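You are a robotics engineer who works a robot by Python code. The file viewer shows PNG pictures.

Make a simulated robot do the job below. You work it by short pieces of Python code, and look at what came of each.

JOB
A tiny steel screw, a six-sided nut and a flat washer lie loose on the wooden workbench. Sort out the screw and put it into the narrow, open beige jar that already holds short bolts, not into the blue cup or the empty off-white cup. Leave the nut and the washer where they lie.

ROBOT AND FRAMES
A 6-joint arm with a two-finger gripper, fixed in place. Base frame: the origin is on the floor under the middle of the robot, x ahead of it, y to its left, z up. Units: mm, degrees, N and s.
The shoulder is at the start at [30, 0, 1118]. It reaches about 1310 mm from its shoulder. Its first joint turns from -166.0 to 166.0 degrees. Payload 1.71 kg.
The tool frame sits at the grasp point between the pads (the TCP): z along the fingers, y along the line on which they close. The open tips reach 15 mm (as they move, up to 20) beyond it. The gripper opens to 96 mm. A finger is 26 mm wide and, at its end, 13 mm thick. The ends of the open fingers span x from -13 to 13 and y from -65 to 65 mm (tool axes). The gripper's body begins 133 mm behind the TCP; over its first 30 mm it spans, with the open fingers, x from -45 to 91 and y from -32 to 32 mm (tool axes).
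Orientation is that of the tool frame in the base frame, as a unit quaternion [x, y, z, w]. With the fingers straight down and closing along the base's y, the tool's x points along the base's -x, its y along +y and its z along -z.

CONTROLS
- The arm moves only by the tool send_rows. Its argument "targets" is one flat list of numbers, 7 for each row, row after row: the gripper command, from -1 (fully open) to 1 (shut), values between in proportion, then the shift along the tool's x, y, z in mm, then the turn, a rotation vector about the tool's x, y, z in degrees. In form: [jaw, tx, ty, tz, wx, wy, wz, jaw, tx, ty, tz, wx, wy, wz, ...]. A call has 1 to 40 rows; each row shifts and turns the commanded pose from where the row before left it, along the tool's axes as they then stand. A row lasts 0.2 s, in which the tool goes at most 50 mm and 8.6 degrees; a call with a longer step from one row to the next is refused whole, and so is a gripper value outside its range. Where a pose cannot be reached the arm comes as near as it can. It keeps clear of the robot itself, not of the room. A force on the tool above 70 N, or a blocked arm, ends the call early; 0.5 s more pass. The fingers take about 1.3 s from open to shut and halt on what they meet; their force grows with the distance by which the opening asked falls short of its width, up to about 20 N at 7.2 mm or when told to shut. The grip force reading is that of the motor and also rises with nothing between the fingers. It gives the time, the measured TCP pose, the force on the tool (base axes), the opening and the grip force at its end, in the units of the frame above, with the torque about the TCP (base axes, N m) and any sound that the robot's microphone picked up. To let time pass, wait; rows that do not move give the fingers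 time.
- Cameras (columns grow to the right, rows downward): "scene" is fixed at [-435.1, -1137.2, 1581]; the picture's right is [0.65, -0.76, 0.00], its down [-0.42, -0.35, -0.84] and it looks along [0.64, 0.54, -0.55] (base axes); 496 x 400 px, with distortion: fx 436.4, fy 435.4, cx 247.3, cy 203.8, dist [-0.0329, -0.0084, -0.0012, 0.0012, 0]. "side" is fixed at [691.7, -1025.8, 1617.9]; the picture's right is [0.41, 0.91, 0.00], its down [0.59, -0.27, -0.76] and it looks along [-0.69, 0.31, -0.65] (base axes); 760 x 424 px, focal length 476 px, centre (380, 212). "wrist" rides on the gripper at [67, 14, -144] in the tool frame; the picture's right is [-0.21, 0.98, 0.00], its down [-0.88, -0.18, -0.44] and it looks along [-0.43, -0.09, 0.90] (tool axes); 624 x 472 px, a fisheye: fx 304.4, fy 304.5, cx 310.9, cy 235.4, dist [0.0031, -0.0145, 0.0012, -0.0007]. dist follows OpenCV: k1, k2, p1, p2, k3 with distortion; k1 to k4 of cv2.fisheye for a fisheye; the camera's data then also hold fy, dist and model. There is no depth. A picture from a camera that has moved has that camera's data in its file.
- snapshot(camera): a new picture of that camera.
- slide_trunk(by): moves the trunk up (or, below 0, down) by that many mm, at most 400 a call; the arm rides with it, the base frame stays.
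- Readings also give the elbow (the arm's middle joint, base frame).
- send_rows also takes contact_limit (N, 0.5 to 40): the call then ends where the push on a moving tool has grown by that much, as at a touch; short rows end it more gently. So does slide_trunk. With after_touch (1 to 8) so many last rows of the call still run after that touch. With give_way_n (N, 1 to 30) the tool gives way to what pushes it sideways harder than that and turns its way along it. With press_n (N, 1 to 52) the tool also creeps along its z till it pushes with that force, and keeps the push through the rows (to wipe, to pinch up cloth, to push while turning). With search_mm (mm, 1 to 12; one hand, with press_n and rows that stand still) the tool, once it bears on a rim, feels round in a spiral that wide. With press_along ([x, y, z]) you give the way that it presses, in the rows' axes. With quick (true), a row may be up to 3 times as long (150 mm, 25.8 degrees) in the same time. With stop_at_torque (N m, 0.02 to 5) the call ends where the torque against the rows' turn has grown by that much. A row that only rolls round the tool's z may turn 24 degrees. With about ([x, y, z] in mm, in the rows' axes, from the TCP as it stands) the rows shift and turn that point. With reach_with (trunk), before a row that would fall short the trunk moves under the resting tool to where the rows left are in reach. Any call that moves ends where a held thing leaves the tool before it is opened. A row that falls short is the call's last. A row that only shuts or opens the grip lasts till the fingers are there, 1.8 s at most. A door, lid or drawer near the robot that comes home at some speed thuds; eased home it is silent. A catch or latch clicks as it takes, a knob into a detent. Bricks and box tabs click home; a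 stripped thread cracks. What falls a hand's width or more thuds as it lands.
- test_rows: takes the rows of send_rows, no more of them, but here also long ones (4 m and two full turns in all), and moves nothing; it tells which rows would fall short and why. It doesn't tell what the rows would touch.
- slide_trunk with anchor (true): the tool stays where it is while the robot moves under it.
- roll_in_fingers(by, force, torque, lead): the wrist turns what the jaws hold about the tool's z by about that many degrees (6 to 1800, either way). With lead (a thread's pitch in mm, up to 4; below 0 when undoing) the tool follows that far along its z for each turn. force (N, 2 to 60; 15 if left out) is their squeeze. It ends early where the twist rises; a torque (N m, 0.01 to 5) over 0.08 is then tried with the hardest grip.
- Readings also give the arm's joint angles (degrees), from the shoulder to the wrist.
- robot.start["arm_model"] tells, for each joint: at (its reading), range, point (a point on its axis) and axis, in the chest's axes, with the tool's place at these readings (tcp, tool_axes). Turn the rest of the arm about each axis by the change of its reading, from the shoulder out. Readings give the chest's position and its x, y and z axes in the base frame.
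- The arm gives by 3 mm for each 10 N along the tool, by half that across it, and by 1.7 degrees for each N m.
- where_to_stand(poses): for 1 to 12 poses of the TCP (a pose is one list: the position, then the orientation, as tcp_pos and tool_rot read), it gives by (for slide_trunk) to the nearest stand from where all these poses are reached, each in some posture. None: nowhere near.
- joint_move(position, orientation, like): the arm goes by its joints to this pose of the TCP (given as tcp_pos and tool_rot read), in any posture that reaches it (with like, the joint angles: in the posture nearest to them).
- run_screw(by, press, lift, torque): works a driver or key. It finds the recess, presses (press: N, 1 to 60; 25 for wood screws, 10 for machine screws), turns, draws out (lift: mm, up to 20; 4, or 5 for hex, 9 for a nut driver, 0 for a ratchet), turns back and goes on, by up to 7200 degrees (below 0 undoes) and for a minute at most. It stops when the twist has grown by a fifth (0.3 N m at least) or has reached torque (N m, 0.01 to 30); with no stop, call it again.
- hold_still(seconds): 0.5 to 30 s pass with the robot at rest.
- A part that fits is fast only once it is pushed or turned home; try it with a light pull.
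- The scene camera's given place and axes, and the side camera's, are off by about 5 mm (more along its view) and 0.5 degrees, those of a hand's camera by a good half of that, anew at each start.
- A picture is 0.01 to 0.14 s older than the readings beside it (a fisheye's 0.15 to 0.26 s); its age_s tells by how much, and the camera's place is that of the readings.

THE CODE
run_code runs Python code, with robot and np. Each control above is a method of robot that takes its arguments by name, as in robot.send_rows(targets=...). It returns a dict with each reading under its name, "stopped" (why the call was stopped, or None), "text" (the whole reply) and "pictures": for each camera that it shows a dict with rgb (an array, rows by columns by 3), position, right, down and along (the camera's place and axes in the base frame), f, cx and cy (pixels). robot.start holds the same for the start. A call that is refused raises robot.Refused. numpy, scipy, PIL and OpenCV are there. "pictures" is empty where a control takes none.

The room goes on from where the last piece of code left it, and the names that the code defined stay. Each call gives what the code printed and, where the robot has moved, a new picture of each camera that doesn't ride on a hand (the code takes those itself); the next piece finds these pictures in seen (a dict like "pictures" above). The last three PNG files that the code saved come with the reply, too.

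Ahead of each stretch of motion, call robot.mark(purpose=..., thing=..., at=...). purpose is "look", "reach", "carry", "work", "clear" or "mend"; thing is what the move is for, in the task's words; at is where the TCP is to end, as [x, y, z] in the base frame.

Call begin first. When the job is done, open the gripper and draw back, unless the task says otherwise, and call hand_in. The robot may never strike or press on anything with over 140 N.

Request:
begin()

```text
The code runs in /workdir/runs/start0.
time: 0.0
tcp_pos: [-121.8, -415.1, 1238.9]
tool_rot: [0.0, 1.0, -0.002, 0.001]
force: [0.0, 0.0, 0.0]
ft_torque: [-0.01, -0.02, 0.02]
opening: 95.8
finger_force: 0.0
joint angles: [113.0, -10.9, 0.0, 105.0, 0.8, 90.2, -113.0]
elbow: [67.7, 84.9, 1606.6]
trunk travel left (down, up): [-285.0, 105.0]
chest position: [17.0, -0.4, 1117.5]
chest axes: [[0.9999, 0.0, -0.0154], [0.0, 1.0, 0.0], [0.0154, 0.0, 0.9999]]
at 0 s; pictures: scene, side
```

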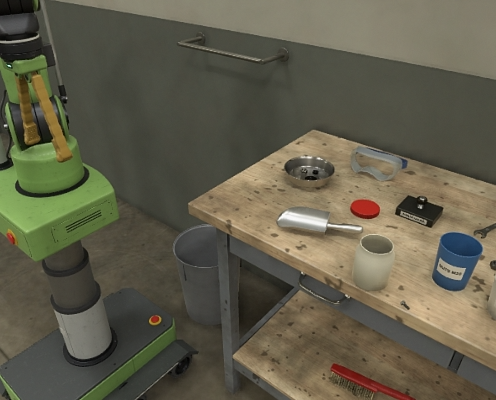

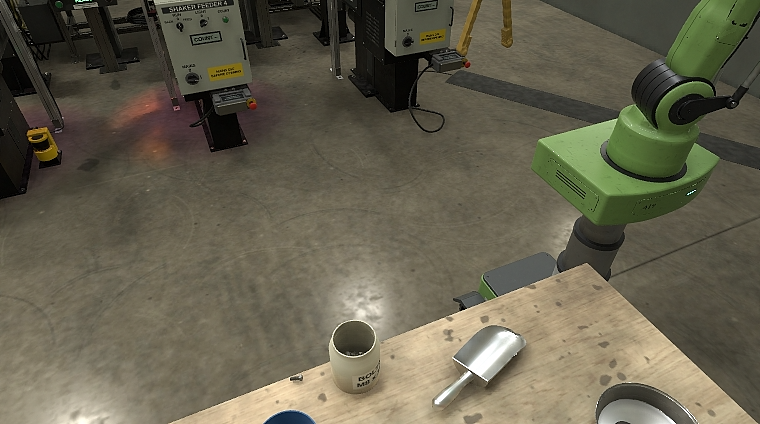

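```python
import cv2, numpy as np
from PIL import Image
print(robot.start.keys())
for k,v in robot.start.items():
    if k!='pictures' and k!='text': print(k,v)
P=robot.start['pictures']
for n,p in P.items():
    print(n,{k:v for k,v in p.items() if k!='rgb'})
def save(p,name,box=None,s=3):
    im=p['rgb'] if isinstance(p,dict) else p
    if box: im=im[box[1]:box[3],box[0]:box[2]]
    im=cv2.resize(np.ascontiguousarray(im),None,fx=s,fy=s,interpolation=cv2.INTER_CUBIC)
    Image.fromarray(im).save(name)
w=robot.snapshot(camera='wrist')
W=w['pictures']['wrist']
print({k:v for k,v in W.items() if k!='rgb'})
save(P['scene'],'a.png',(250,110,496,400),4)
save(P['side'],'b.png',(160,250,560,424),3)
save(W,'c.png',None,2)
```

```text
dict_keys(['stopped', 'text', 'time', 'tcp_pos', 'tool_rot', 'force', 'ft_torque', 'opening', 'finger_force', 'joint angles', 'elbow', 'trunk travel left (down, up)', 'chest position', 'chest axes', 'pictures', 'arm_model'])
stopped None
time 0.0
tcp_pos [-121.8, -415.1, 1238.9]
tool_rot [0.0, 1.0, -0.002, 0.001]
force [0.0, 0.0, 0.0]
ft_torque [-0.01, -0.02, 0.02]
opening 95.8
finger_force 0.0
joint angles [113.0, -10.9, 0.0, 105.0, 0.8, 90.2, -113.0]
elbow [67.7, 84.9, 1606.6]
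trunk travel left (down, up) [-285.0, 105.0]
chest position [17.0, -0.4, 1117.5]
chest axes [[0.9999, 0.0, -0.0154], [0.0, 1.0, 0.0], [0.0154, 0.0, 0.9999]]
arm_model {'at': [112.96, -10.9, 0.0, 104.99, 0.85, 90.15, -112.99], 'range': [[-164.0, 164.0], [-52.0, 84.0], [0.0, 0.0], [28.0, 167.0], [-164.0, 164.0], [-115.0, 115.0], [-172.0, 172.0]], 'point': [[15.5, 0.0, -177.3], [12.7, 0.0, 0.6], [21.5, 26.1, 147.8], [42.0, 86.9, 491.3], [-129.8, -322.9, 369.5], [-168.8, -415.0, 368.9], [-166.9, -415.2, 303.9]], 'axis': [[0.0154, 0.0, -0.9999], [0.0, 0.0, 0.0], [0.0, 0.0, 0.0], [0.0, 0.0, 0.0], [-0.3901, -0.9208, -0.006], [0.9203, -0.3901, 0.029], [0.0301, -0.0033, -0.9996]], 'slides': [False, False, False, False, False, False, False], 'tcp': [-161.2, -415.8, 117.0], 'tool_axes': [[-0.9995, -0.0005, -0.0301], [-0.0004, 1.0, -0.0033], [0.0301, -0.0033, -0.9996]]}
scene {'position': array([ -435.1, -1137.2,  1581. ]), 'right': array([ 0.649 , -0.7608,  0.    ]), 'down': array([-0.4157, -0.3546, -0.8376]), 'along': array([ 0.6372,  0.5436, -0.5463]), 'f': 436.4, 'cx': 247.3, 'cy': 203.8, 'fy': 435.4, 'dist': array([-0.0329, -0.0084, -0.0012,  0.0012,  0.    ]), 'model': 'radial', 'age_s': 0.051}
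wrist {'position': array([-189.4, -402.1, 1382.1]), 'right': array([ 0.2059,  0.9786, -0.004 ]), 'down': array([ 0.8773, -0.1828,  0.4438]), 'along': array([ 0.4336, -0.0948, -0.8961]), 'f': 304.4, 'cx': 310.9, 'cy': 235.4, 'fy': 304.5, 'dist': array([ 0.0031, -0.0145,  0.0012, -0.0007]), 'model': 'fisheye', 'age_s': 0.161}
side {'position': array([  691.7, -1025.8,  1617.9]), 'right': array([0.409 , 0.9125, 0.    ]), 'down': array([ 0.5937, -0.2661, -0.7594]), 'along': array([-0.693 ,  0.3106, -0.6506]), 'f': 476.0, 'cx': 380.0, 'cy': 212.0, 'age_s': 0.073}
{'position': array([-189.4, -402.1, 1382.1]), 'right': array([ 0.2059,  0.9786, -0.004 ]), 'down': array([ 0.8773, -0.1828,  0.4438]), 'along': array([ 0.4336, -0.0948, -0.8961]), 'f': 304.4, 'cx': 310.9, 'cy': 235.4, 'fy': 304.5, 'dist': array([ 0.0031, -0.0145,  0.0012, -0.0007]), 'model': 'fisheye', 'age_s': 0.161}
at 0 s; pictures: a.png, b.png, c.png
```

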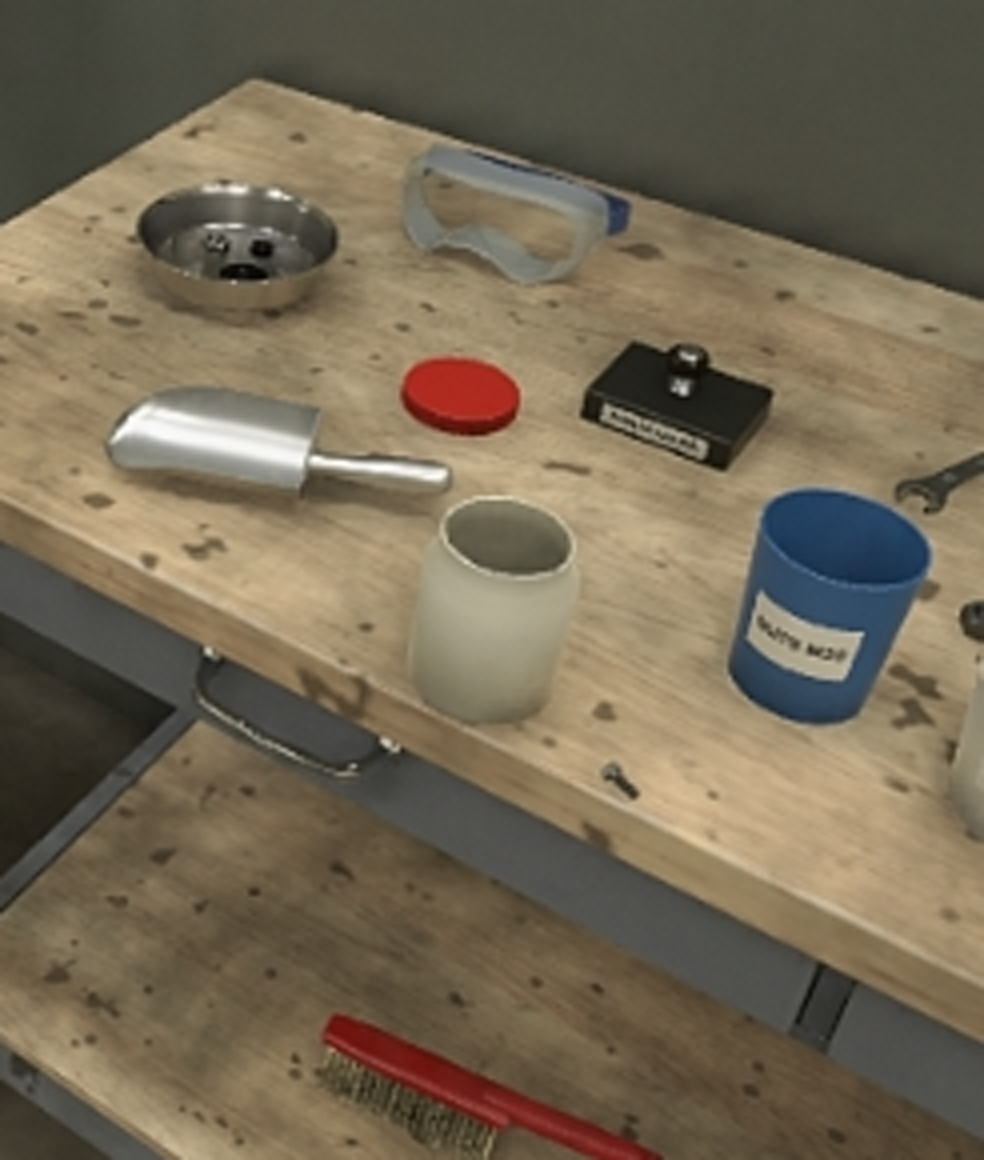

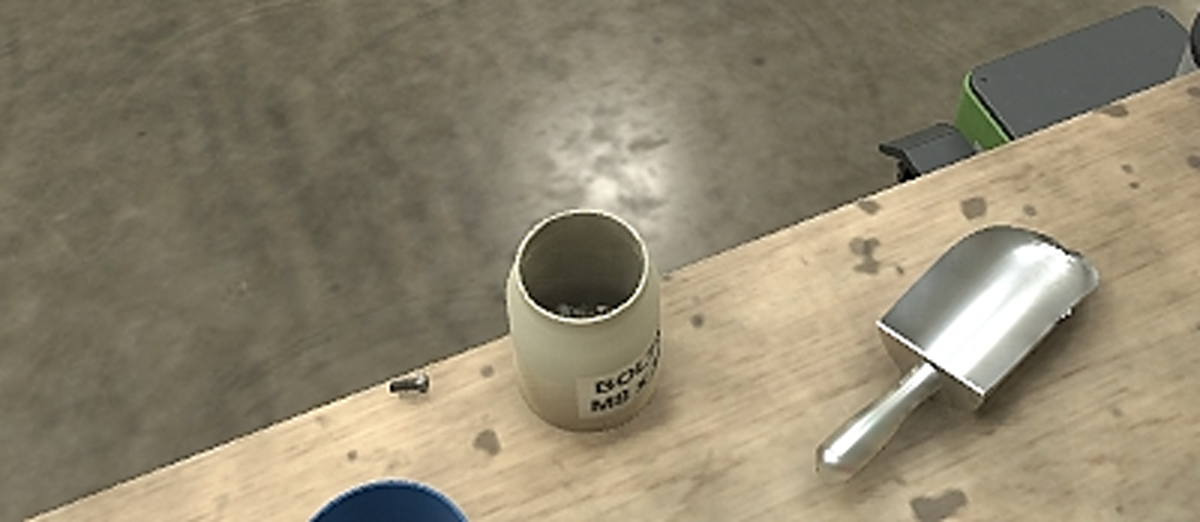

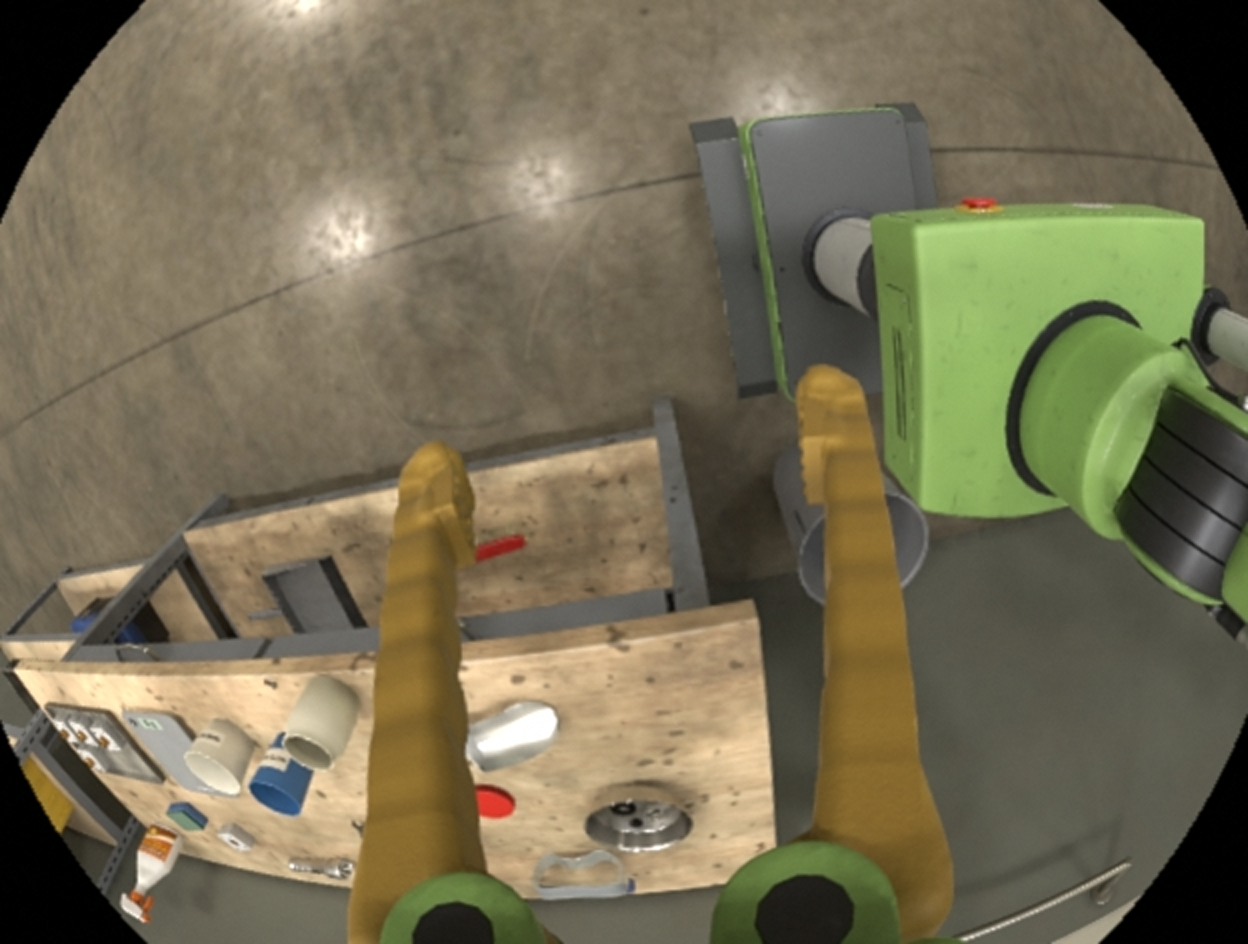

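```python
from scipy.spatial.transform import Rotation as Rot
def Kof(p): return np.array([[p['f'],0,p['cx']],[0,p.get('fy',p['f']),p['cy']],[0,0,1.]])
def Rof(p): return np.stack([p['right'],p['down'],p['along']],1)
def ray(p,u,v):
    pt=np.array([[[u,v]]],float)
    m=p.get('model')
    if m=='fisheye':
        x=(u-p['cx'])/p['f']; y=(v-p['cy'])/p['fy']; td=np.hypot(x,y); k=p['dist']; t=td
        for i in range(20): t=td/(1+k[0]*t**2+k[1]*t**4+k[2]*t**6+k[3]*t**8)
        d=np.array([x/td*np.sin(t),y/td*np.sin(t),np.cos(t)])
    else:
        q=cv2.undistortPoints(pt,Kof(p),np.array(p.get('dist',np.zeros(5)),float))[0,0]
        d=np.array([q[0],q[1],1.])
    d=Rof(p)@d
    return np.array(p['position'],float),d/np.linalg.norm(d)
def proj(p,X):
    c=Rof(p).T@(np.array(X,float)-p['position'])
    if p.get('model')=='fisheye':
        r=np.hypot(c[0],c[1]); t=np.arctan2(r,c[2]); k=p['dist']
        td=t*(1+k[0]*t**2+k[1]*t**4+k[2]*t**6+k[3]*t**8)
        return np.array([p['cx']+p['f']*td*c[0]/r,p['cy']+p['fy']*td*c[1]/r])
    return cv2.projectPoints(c[None],np.zeros(3),np.zeros(3),Kof(p),np.array(p.get('dist',np.zeros(5)),float))[0][0,0]
def tri(*obs):
    A=np.zeros((3,3));b=np.zeros(3);R=[ray(*o) for o in obs]
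    for o,d in R:
        M=np.eye(3)-np.outer(d,d);A+=M;b+=M@o
    X=np.linalg.solve(A,b)
    return X.round(1),[round(np.linalg.norm(np.cross(X-o,d)),1) for o,d in R]
def onz(p,u,v,z):
    o,d=ray(p,u,v); return o+d*(z-o[2])/d[2]
S,D=P['scene'],P['side']
def sc(x,y): return (S,250+(x+.5)/4-.5,110+(y+.5)/4-.5)
def sd(x,y): return (D,160+(x+.5)/3-.5,250+(y+.5)/3-.5)
def wr(x,y): return (W,(x+.5)/2-.5,(y+.5)/2-.5)
print('screw',tri(sc(620,780),sd(410,384)),tri(sc(620,780),sd(410,384),wr(271,683)))
print('jar rim',tri(sc(508,536),sd(582,266)),tri(sc(508,536),sd(582,266),wr(308,750)))
print('corner',tri((S,188.5,204),(D,587,263.5)),tri((S,188.5,204),(D,587,263.5),wr(758,617)))
print('scoop handle end',tri(sc(450,477),sd(825,467)))
save(S,'a.png',(380,280,430,330),16)
save(D,'b.png',(275,355,325,400),16)
save(W,'c.png',(0,300,220,472),6)
```

```text
screw (array([ 261.6, -976.3,  914.6]), [np.float64(5.3), np.float64(5.3)]) (array([ 258.7, -974.6,  906.7]), [np.float64(8.9), np.float64(6.5), np.float64(7.8)])
jar rim (array([ 290.5, -883.1, 1008.5]), [np.float64(7.1), np.float64(7.1)]) (array([ 286.3, -881.6, 1000.7]), [np.float64(11.5), np.float64(6.8), np.float64(8.8)])
corner (array([ 244.1, -346.8,  899.3]), [np.float64(9.9), np.float64(9.9)]) (array([ 243. , -347.6,  898.5]), [np.float64(10.9), np.float64(9.0), np.float64(2.6)])
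scoop handle end (array([ 404.2, -800.4,  942.3]), [np.float64(8.6), np.float64(8.6)])
at 0 s; pictures: a.png, b.png, c.png
```

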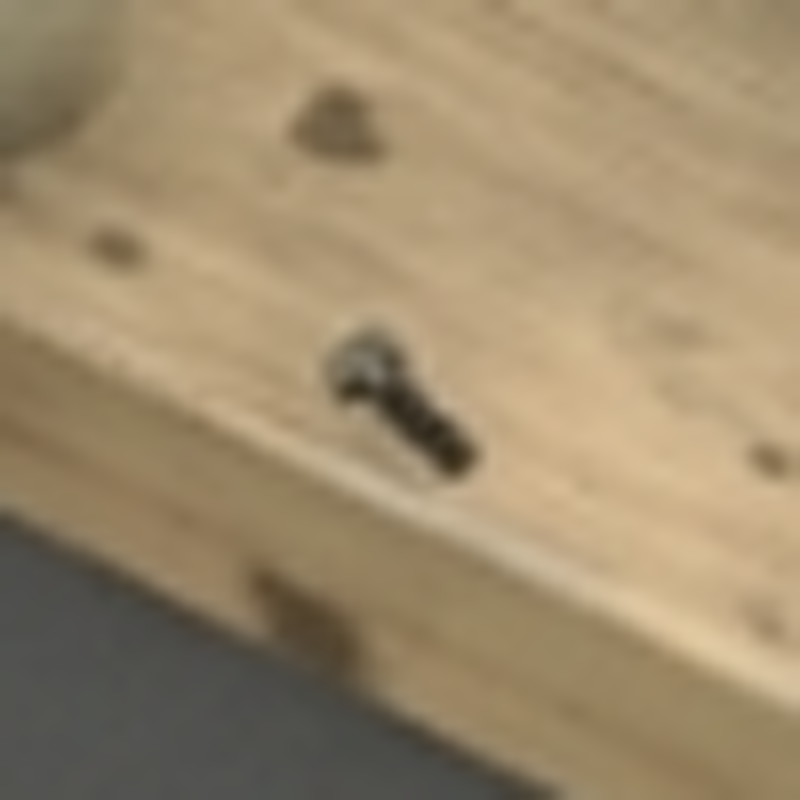

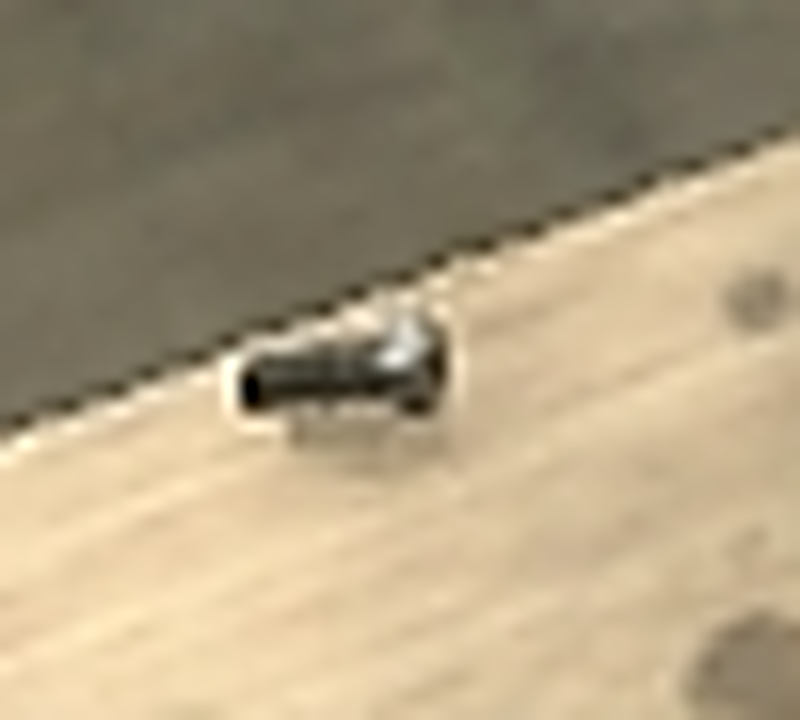

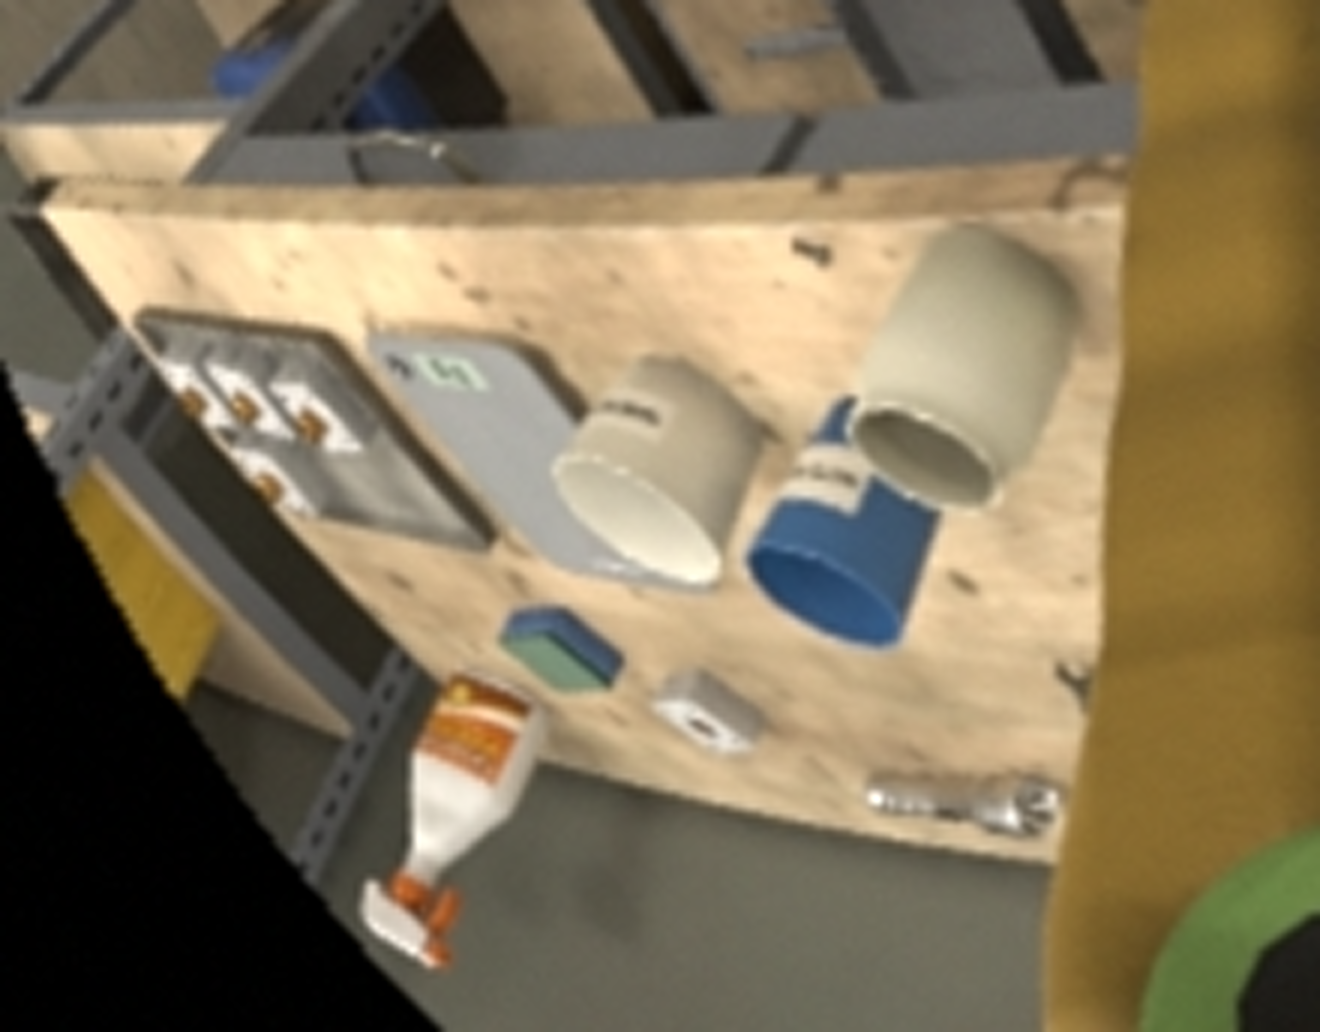

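```python
def z16(p,x0,y0,x,y,s=16): return (p,x0+(x+.5)/s-.5,y0+(y+.5)/s-.5)
for z in (905,):
    a=onz(*z16(S,380,280,355,358),z);b=onz(*z16(S,380,280,465,465),z);print(a,b,np.degrees(np.arctan2(*(a-b)[[1,0]])),np.linalg.norm(a-b))
    a=onz(*z16(D,275,355,445,362),z);b=onz(*z16(D,275,355,240,385),z);print(a,b,np.degrees(np.arctan2(*(a-b)[[1,0]])),np.linalg.norm(a-b))
print('blue base',onz(*sc(797,675),900), 'white cup base',onz(W,690/6,410/6,900))
st={'pos':np.array(robot.start['tcp_pos']),'R':Rot.from_quat(robot.start['tool_rot']),'jaw':-1.}
def down(ang):
    a=np.radians(ang);x=np.array([np.cos(a),np.sin(a),0]);z=np.array([0,0,-1.]);return Rot.from_matrix(np.stack([x,np.cross(z,x),z],1))
def jaw(mm): return 1-2*mm/96
def rows_from(poses,jaws,p=None,R=None):
    p=st['pos'] if p is None else p;R=st['R'] if R is None else R;out=[]
    for (q,Q),j in zip(poses,jaws):
        out+= [float(j)]+list(map(float,R.inv().apply(q-p)))+list(map(float,(R.inv()*Q).as_rotvec(degrees=True)))
        p,R=q,Q
    return out
def path(ctrl,R1,n,j1=None):
    # bezier through control points, eased by arc length
    C=[st['pos']]+[np.array(c,float) for c in ctrl]
    def bez(t):
        c=list(C)
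        while len(c)>1: c=[(1-t)*a+t*b for a,b in zip(c,c[1:])]
        return c[0]
    T=np.linspace(0,1,400);X=np.array([bez(t) for t in T]);L=np.r_[0,np.cumsum(np.linalg.norm(np.diff(X,axis=0),axis=1))]
    m=(np.arange(n)+.5)/n;v=np.minimum(1,np.minimum(m,1-m)/0.22+0.1);s=np.cumsum(v)/v.sum()
    dR=(st['R'].inv()*R1).as_rotvec();j1=st['jaw'] if j1 is None else j1
    poses=[(bez(np.interp(k*L[-1],L,T)),st['R']*Rot.from_rotvec(dR*k)) for k in s]
    return rows_from(poses,[st['jaw']+(j1-st['jaw'])*min(k,1) for k in s])
def send(rows,**k):
    r=robot.send_rows(targets=rows,**k)
    st['pos']=np.array(r['tcp_pos']);st['R']=Rot.from_quat(r['tool_rot']);st['jaw']=rows[-7]
    print(r['text']);return r
rows=path([[200,-930,1170],[259,-975,1045]],down(252),21,jaw(32))
print(np.array(rows).reshape(-1,7).round(1))
print(robot.test_rows(targets=rows+[rows[-7],0,0,125,0,0,0])['text'])
```

```text
[ 275.26428869 -960.43236489  905.        ] [ 266.39611289 -979.55937846  905.        ] 65.12536089754995 21.082864850792703
[ 259.8425863  -971.67171222  905.        ] [ 253.75366861 -991.54023886  905.        ] 72.96176913244327 20.780598386486236
blue base [  419.43513923 -1010.80486281   900.        ] white cup base [-344.51647582 -721.10075792  900.        ]
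[[ -1.   -4.6  -7.3   1.   -0.   -0.   -0.9]
 [ -1.   -9.1 -15.    2.1  -0.   -0.   -1.8]
 [ -0.9 -13.  -23.1   3.3  -0.   -0.   -2.7]
 [ -0.8 -16.  -31.6   4.6  -0.   -0.   -3.6]
 [ -0.8 -16.4 -37.8   5.7  -0.   -0.   -4.2]
 [ -0.7 -13.6 -38.9   6.   -0.   -0.   -4.2]
 [ -0.6 -10.8 -39.7   6.4  -0.   -0.   -4.2]
 [ -0.5  -8.  -40.3   6.9  -0.   -0.   -4.2]
 [ -0.4  -5.2 -40.6   7.4  -0.   -0.   -4.2]
 [ -0.4  -2.3 -40.8   7.9  -0.   -0.   -4.2]
 [ -0.3   0.5 -40.7   8.6  -0.   -0.   -4.2]
 [ -0.2   3.2 -40.4   9.4  -0.   -0.   -4.2]
 [ -0.1   5.9 -39.9  10.4  -0.   -0.   -4.2]
 [ -0.1   8.4 -39.1  11.7  -0.   -0.   -4.2]
 [  0.   10.7 -38.   13.2  -0.   -0.   -4.2]
 [  0.1  12.7 -36.5  15.3  -0.   -0.   -4.2]
 [  0.2  14.1 -34.6  18.3  -0.   -0.   -4.2]
 [  0.2  12.4 -27.4  19.2  -0.   -0.   -3.6]
 [  0.3   8.5 -18.3  17.4  -0.   -0.   -2.7]
 [  0.3   4.5 -10.5  13.5  -0.   -0.   -1.8]
 [  0.3   1.7  -4.4   7.2  -0.   -0.   -0.9]]
every row is in reach
at 0 s; pictures: scene, side
```

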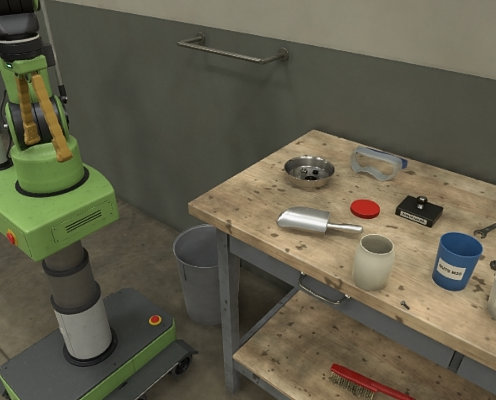

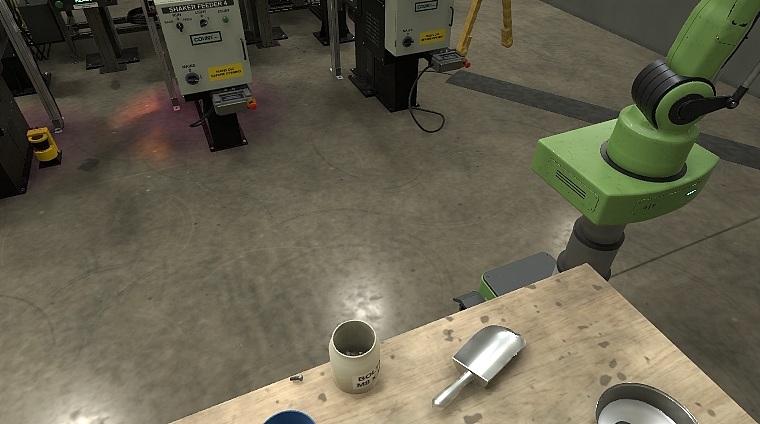

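```python
robot.mark(purpose='reach',thing='screw',at=[259,-975,1045])
rows=path([[200,-930,1170],[259,-975,1045]],down(250),21,jaw(30))
r=send(rows)
def snap():
    w=robot.snapshot(camera='wrist');return w['pictures']['wrist']
import time
time.sleep(0.4)
W1=snap();r1=r
print({k:v for k,v in W1.items() if k!='rgb'})
save(W1,'a.png',None,2)
print(proj(W1,[259,-975,905]))
```

```text
time: 5.3
tcp_pos: [255.2, -975.3, 1043.6]
tool_rot: [-0.573, 0.82, 0.003, -0.003]
force: [-0.2, -0.3, 0.2]
ft_torque: [-0.01, -0.02, -0.01]
opening: 30.5
finger_force: 0.1
joint angles: [78.0, 61.7, 0.0, 96.9, 0.5, 89.9, -147.9]
elbow: [121.8, -428.5, 1352.9]
joints allow a turn about the tool's z of: [320.0, -20.0]
trunk travel left (down, up): [-285.0, 105.0]
chest position: [17.0, -0.5, 1117.6]
chest axes: [[0.9999, 0.0, -0.0154], [0.0, 1.0, 0.0001], [0.0154, -0.0001, 0.9999]]
{'position': array([  219.8, -1034. ,  1186.9]), 'right': array([-0.8477,  0.5305,  0.0062]), 'down': array([0.4778, 0.7583, 0.4436]), 'along': array([ 0.2305,  0.379 , -0.8963]), 'f': 304.4, 'cx': 310.9, 'cy': 235.4, 'fy': 304.5, 'dist': array([ 0.0031, -0.0145,  0.0012, -0.0007]), 'model': 'fisheye', 'age_s': 0.174}
[307.01839497 170.39039703]
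at 5 s; pictures: scene, side, a.png
```

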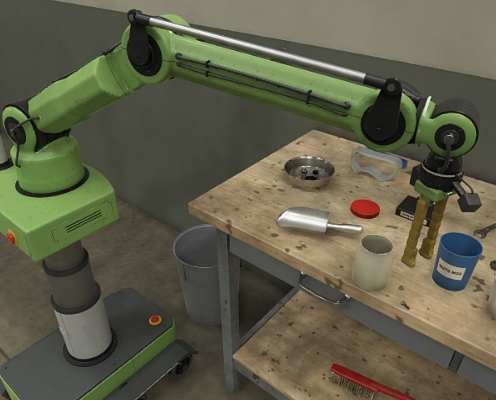

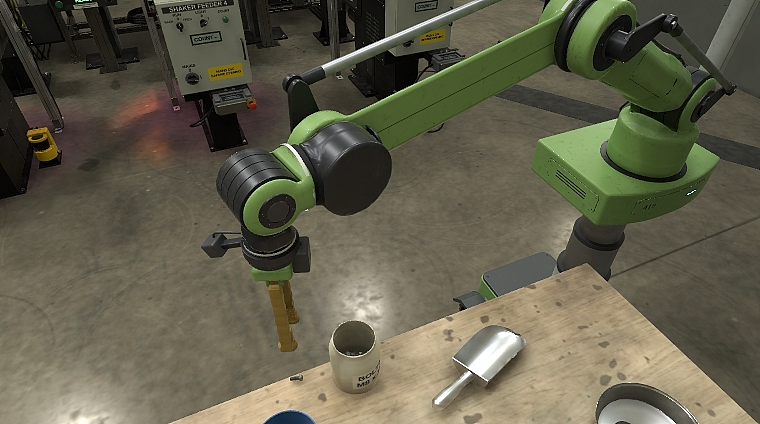

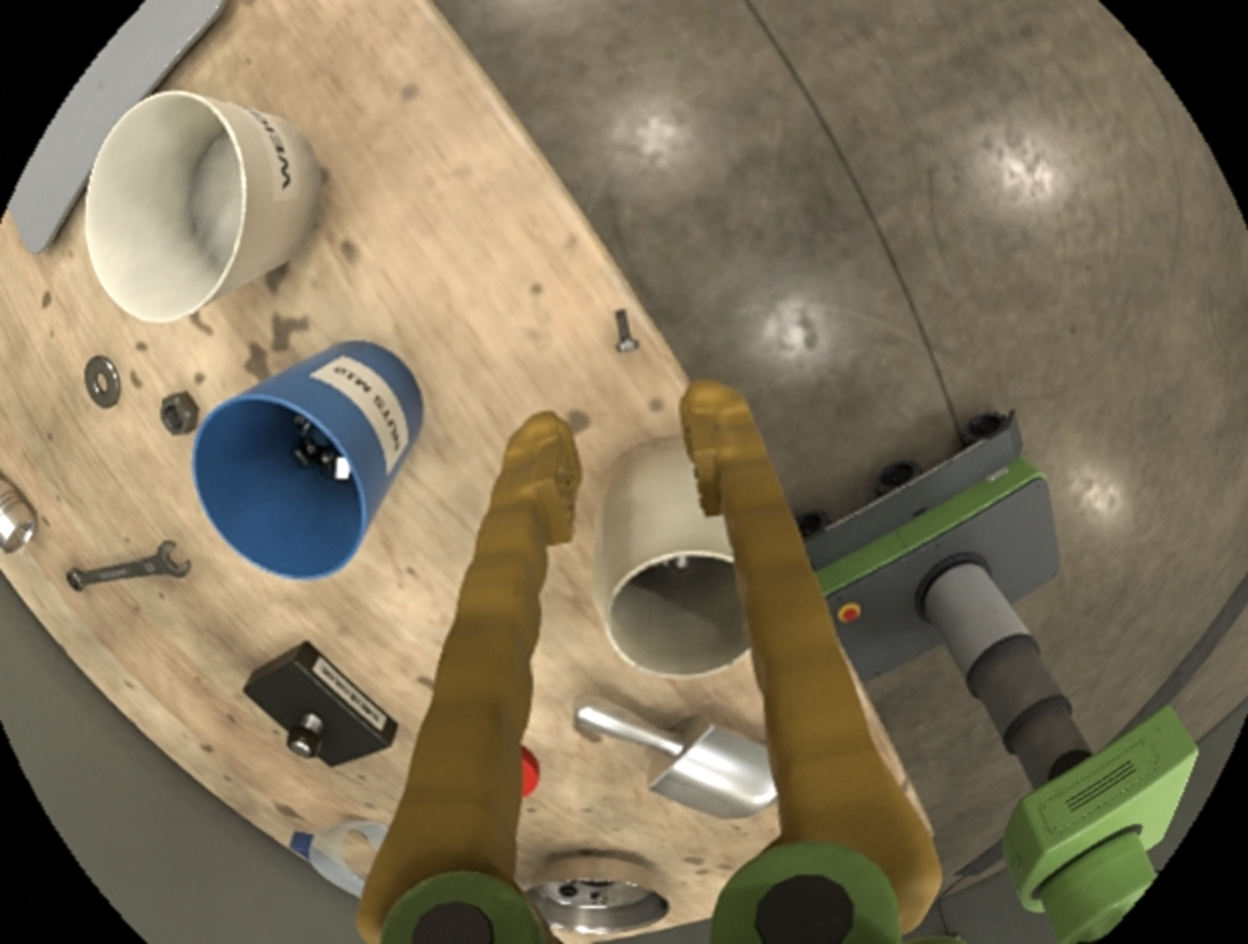

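```python
save(W1,'a.png',(290,145,340,190),16)
im=cv2.resize(W1['rgb'][170:350,230:410].copy(),None,fx=6,fy=6,interpolation=cv2.INTER_CUBIC)
def tool2base(r,q): return np.array(r['tcp_pos'])+Rot.from_quat(r['tool_rot']).apply(q)
for y in (-15.25,0,15.25):
  for z in (-20,0,15,20):
    u=proj(W1,tool2base(r1,[0,y,z]));cv2.circle(im,tuple(((u-[230,170]+.5)*6-.5).round().astype(int).tolist()),3,(255,0,0),-1)
Image.fromarray(im).save('b.png')
def w1(x,y): return (W1,(x+.5)/2-.5,(y+.5)/2-.5)
print('screw',tri(wr(271,683),w1(625,333)),tri(wr(271,683),w1(625,333),sd(410,384),sc(620,780)),tri(w1(625,333),sd(410,384)),tri(w1(625,333),sc(620,780)))
print('jar',tri(wr(308,750),w1(684,613)),tri(wr(308,750),w1(684,613),sc(508,536),sd(582,266)))
save(seen['side'],'c.png',(250,260,400,410),7)
D1=seen['side'];S1=seen['scene']
for y in (-21,21): print((proj(D1,tool2base(r1,[0,y,19]))-[250,260]+.5)*7,proj(S1,tool2base(r1,[0,y,19])))
```

```text
screw (array([ 254.4, -974. ,  899.3]), [np.float64(1.2), np.float64(1.2)]) (array([ 256.6, -974.9,  906.6]), [np.float64(6.9), np.float64(4.3), np.float64(6.2), np.float64(10.2)]) (array([ 253.5, -977.9,  901.2]), [np.float64(2.9), np.float64(2.9)]) (array([ 250.2, -976.7,  925.1]), [np.float64(3.2), np.float64(3.2)])
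jar (array([ 283. , -882.5,  992.1]), [np.float64(0.0), np.float64(0.0)]) (array([ 284.9, -882.6,  999.1]), [np.float64(6.8), np.float64(5.4), np.float64(13.8), np.float64(5.5)])
[279.48244712 594.8551707 ] [424.46686965 263.57269137]
[293.62788964 426.8208136 ] [409.04255681 270.67866281]
at 5 s; pictures: a.png, b.png, c.png
```

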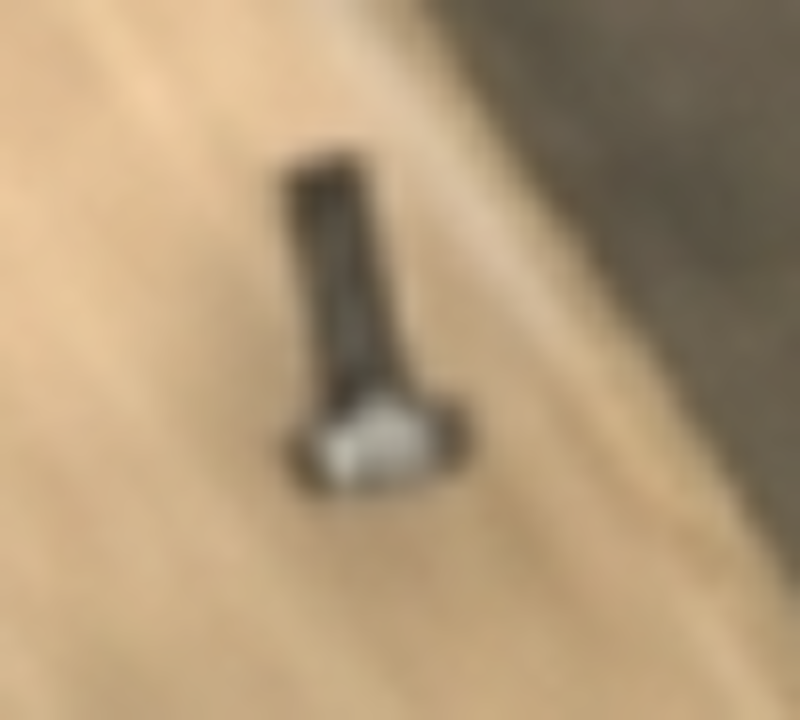

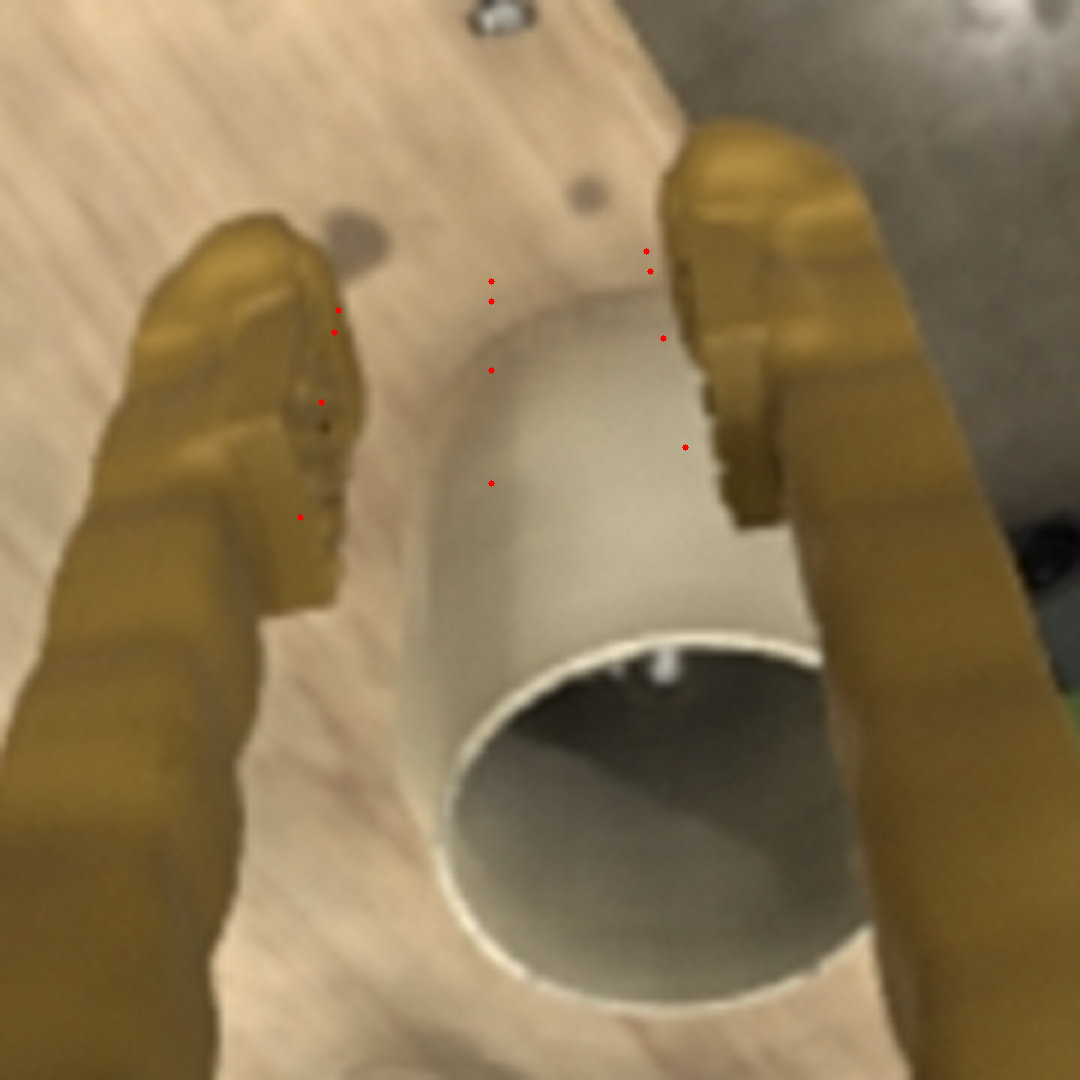

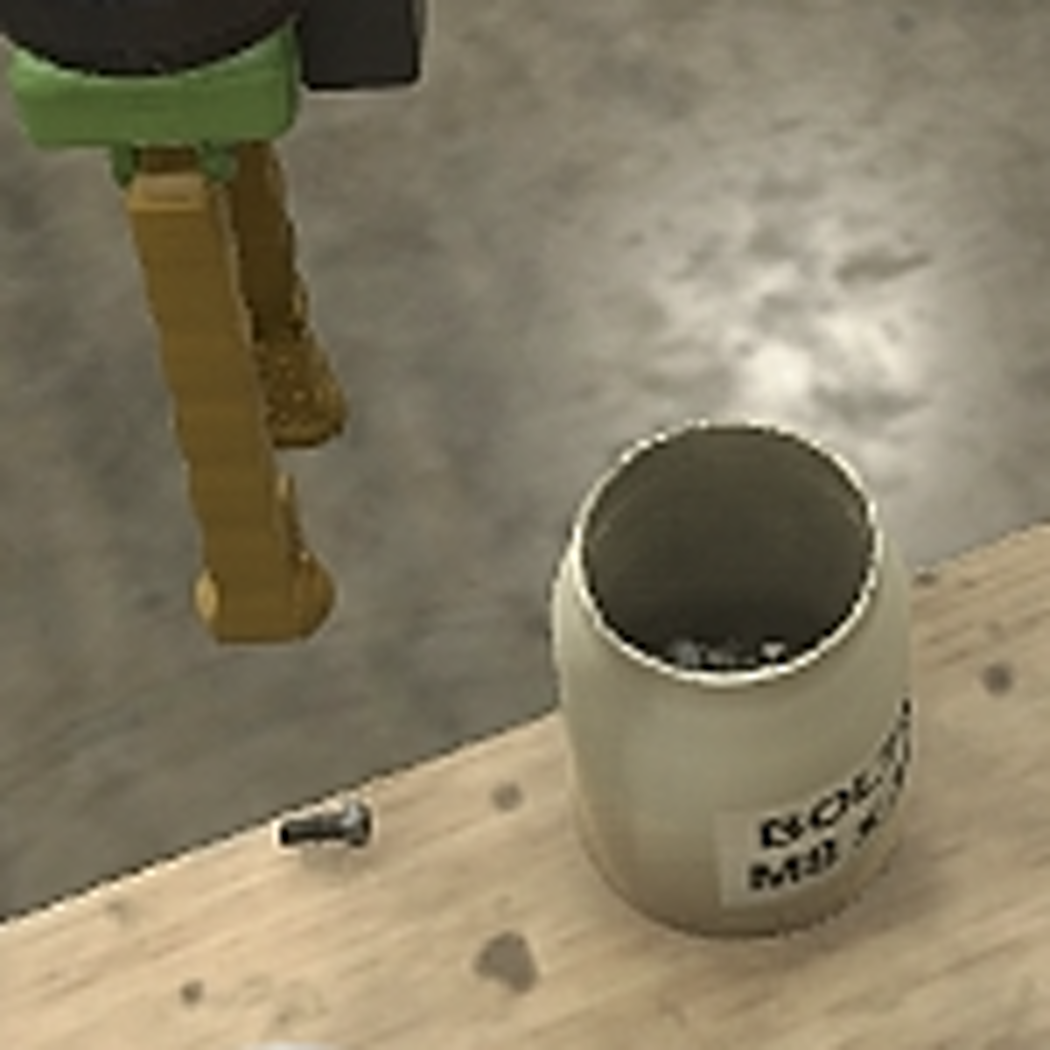

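```python
for z in (897,902):
    a=onz(*z16(W1,290,145,385,490),z+1);b=onz(*z16(W1,290,145,320,160),z-1);print(a,b,np.degrees(np.arctan2(*(a-b)[[1,0]])),np.linalg.norm(a-b))
robot.mark(purpose='reach',thing='screw',at=[255,-974,955])
r2=send(path([[255,-974,955]],down(250),7,jaw(24)))
time.sleep(0.4)
W2=snap()
save(W2,'a.png',None,2)
save(W2,'b.png',(260,160,370,270),9)
```

```text
[ 257.07900664 -966.03817566  898.        ] [ 249.6799839  -985.27880545  896.        ] 68.96565252216045 20.7110446880178
[ 256.43381788 -967.21439277  903.        ] [ 249.16640563 -986.11622715  901.        ] 68.9691542954472 20.349315069967968
time: 7.2
tcp_pos: [256.4, -975.6, 955.0]
tool_rot: [-0.572, 0.82, -0.001, 0.001]
force: [0.3, 0.2, -0.2]
ft_torque: [-0.03, 0.0, -0.02]
opening: 24.5
finger_force: 0.2
joint angles: [78.0, 64.7, 0.0, 105.1, 1.0, 89.7, -147.9]
elbow: [126.2, -443.7, 1331.4]
joints allow a turn about the tool's z of: [320.0, -20.0]
trunk travel left (down, up): [-285.0, 105.0]
chest position: [17.1, -0.5, 1117.6]
chest axes: [[0.9999, 0.0, -0.0155], [0.0, 1.0, 0.0001], [0.0155, -0.0001, 0.9999]]
at 7 s; pictures: scene, side, a.png, b.png
```

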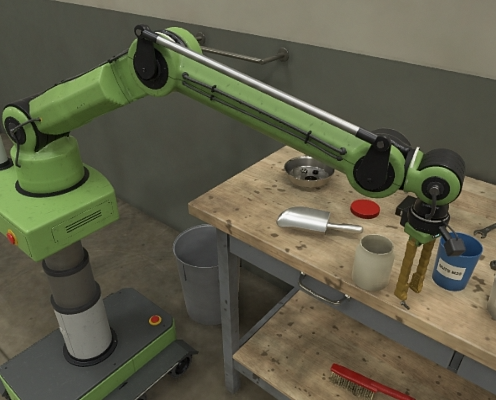

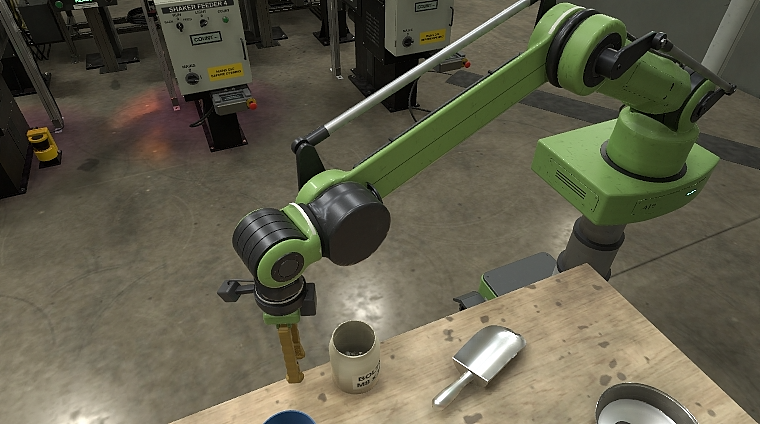

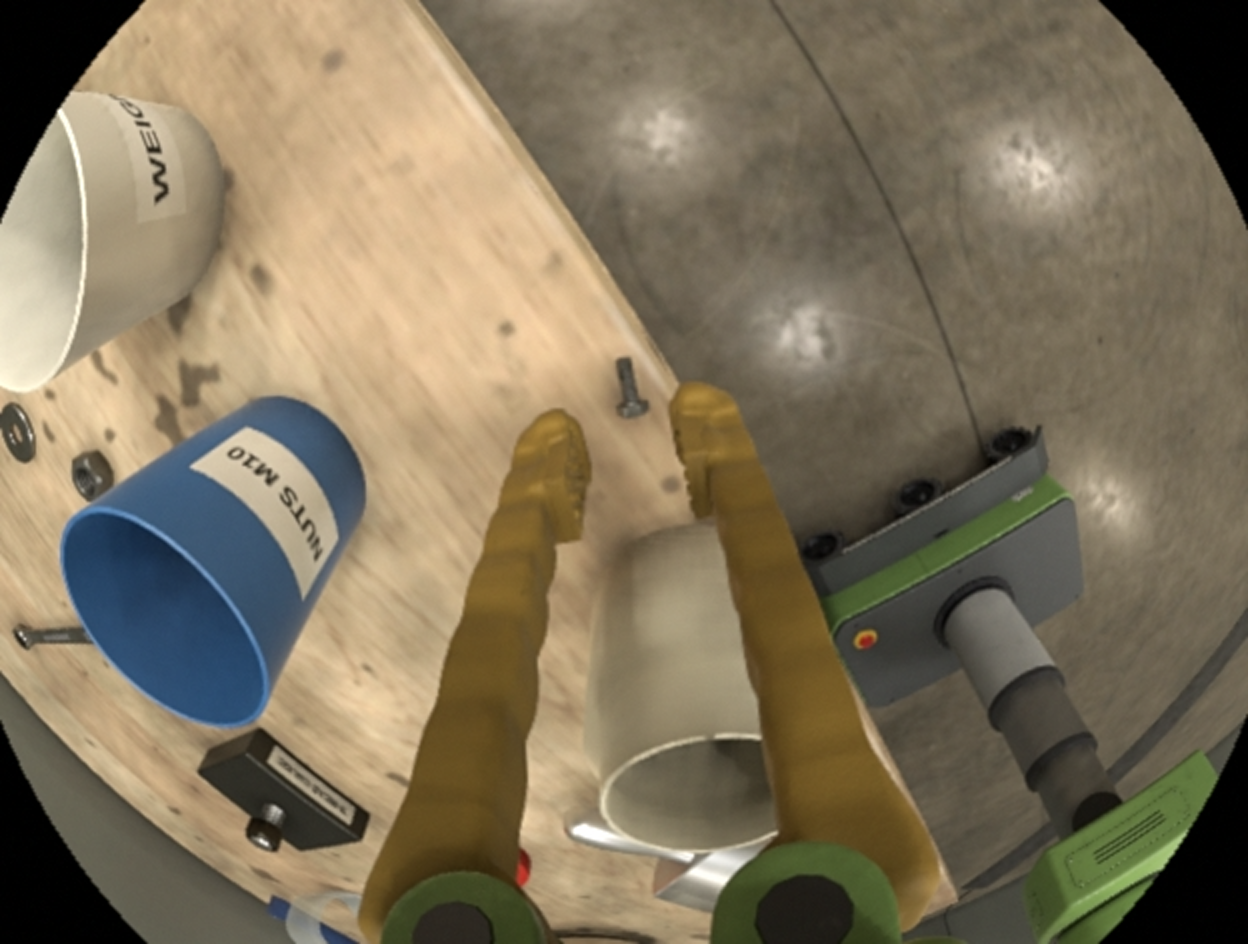

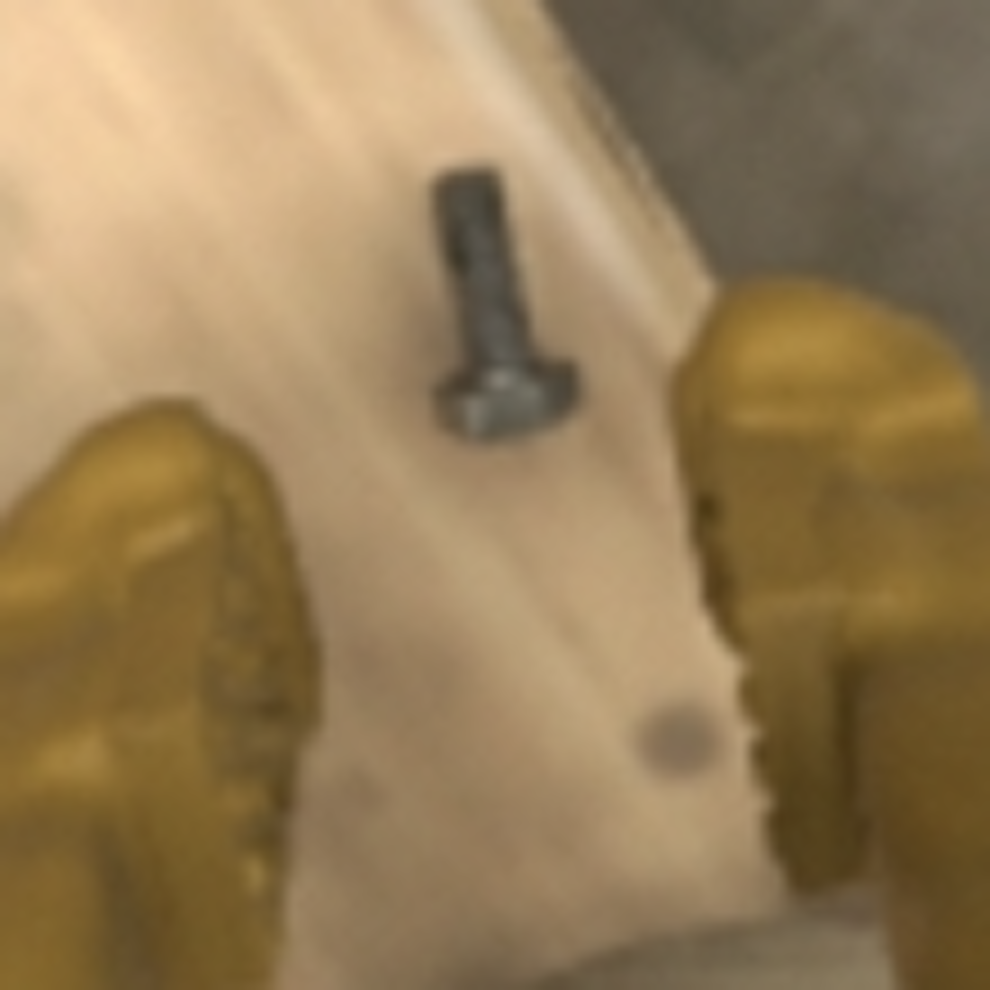

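```python
def w2(x,y): return (W2,(x+.5)/2-.5,(y+.5)/2-.5)
for a,b in [((536,289),(506,328)),((349,250),(261,277)),((409,92),(333,60)),((656,405),(670,484)),((102,381),(17,432)),((141,346),(50,395))]:
    print(tri(w1(*a),w2(*b)))
print('tip',tri(z16(W1,290,145,320,160),z16(W2,260,160,465,172,9)))
print('head',tri(z16(W1,290,145,378,447),z16(W2,260,160,506,398,9)))
for z in (895,900,905):
    print(z,onz(*z16(W2,260,160,465,172,9),z-2),onz(*z16(W2,260,160,506,398,9),z))
# jar rim circle fit
from scipy.optimize import least_squares
rim1=[z16(W1,230,170,x,y,6) for x,y in [(820,657),(760,641),(690,637),(600,656),(520,703),(465,765),(446,825),(460,900),(520,972),(600,1006),(680,1013),(780,992),(860,940)]]
rim2=[w2(x,y) for x,y in [(755,738),(700,737),(650,751),(612,780),(604,803),(620,830),(680,849),(740,845),(772,833)]]
rim0=[z16(W,0,300,x,y,6) for x,y in [(850,425),(870,405),(920,408),(970,440),(998,480),(985,502),(930,497),(880,470)]]
def fit(obs):
    f=lambda q:[np.linalg.norm(onz(*o,q[2])[:2]-q[:2])-q[3] for o in obs]
    s=least_squares(f,[283,-882,995,32]);return s.x.round(1),np.abs(s.fun).max().round(2)
print(fit(rim1),fit(rim1+rim2),fit(rim0+rim1+rim2))
im=cv2.resize(W2['rgb'][160:280,260:380].copy(),None,fx=9,fy=9,interpolation=cv2.INTER_CUBIC)
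for y in (-12.25,0,12.25):
  for x,z in ((0,-20),(0,0),(0,20),(13,7),(-13,7),(0,55)):
    u=proj(W2,tool2base(r2,[x,y,z]));cv2.circle(im,tuple(((u-[260,160]+.5)*9-.5).round().astype(int).tolist()),3,(255,0,0) if z<30 else (0,0,255),-1)
Image.fromarray(im).save('b.png')
```

```text
(array([  275.9, -1017. ,   907. ]), [np.float64(0.7), np.float64(0.7)])
(array([  342.3, -1087.1,   901.5]), [np.float64(0.0), np.float64(0.0)])
(array([  273.3, -1131.2,   901.8]), [np.float64(0.5), np.float64(0.5)])
(array([ 262. , -932.4,  890.5]), [np.float64(1.2), np.float64(1.2)])
(array([  547.6, -1149.6,   898.1]), [np.float64(0.1), np.float64(0.1)])
(array([  499.5, -1140.9,   895.6]), [np.float64(0.4), np.float64(0.4)])
tip (array([ 250.2, -986.1,  898.1]), [np.float64(0.9), np.float64(0.9)])
head (array([ 256.6, -969.7,  900.3]), [np.float64(1.1), np.float64(1.1)])
895 [ 251.7173244  -985.46393933  893.        ] [ 258.47757749 -968.51235613  895.        ]
900 [ 250.96324331 -986.64774569  898.        ] [ 257.54955834 -970.12535229  900.        ]
905 [ 250.20916223 -987.83155204  903.        ] [ 256.62153919 -971.73834844  905.        ]
(array([  219.8, -1034. ,  1186.9,     0. ]), np.float64(0.0)) (array([ 283.2, -879.3,  993.4,   33.9]), np.float64(1.9)) (array([ 282.6, -881.1,  994.9,   33.2]), np.float64(1.78))
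at 7 s; pictures: b.png
```

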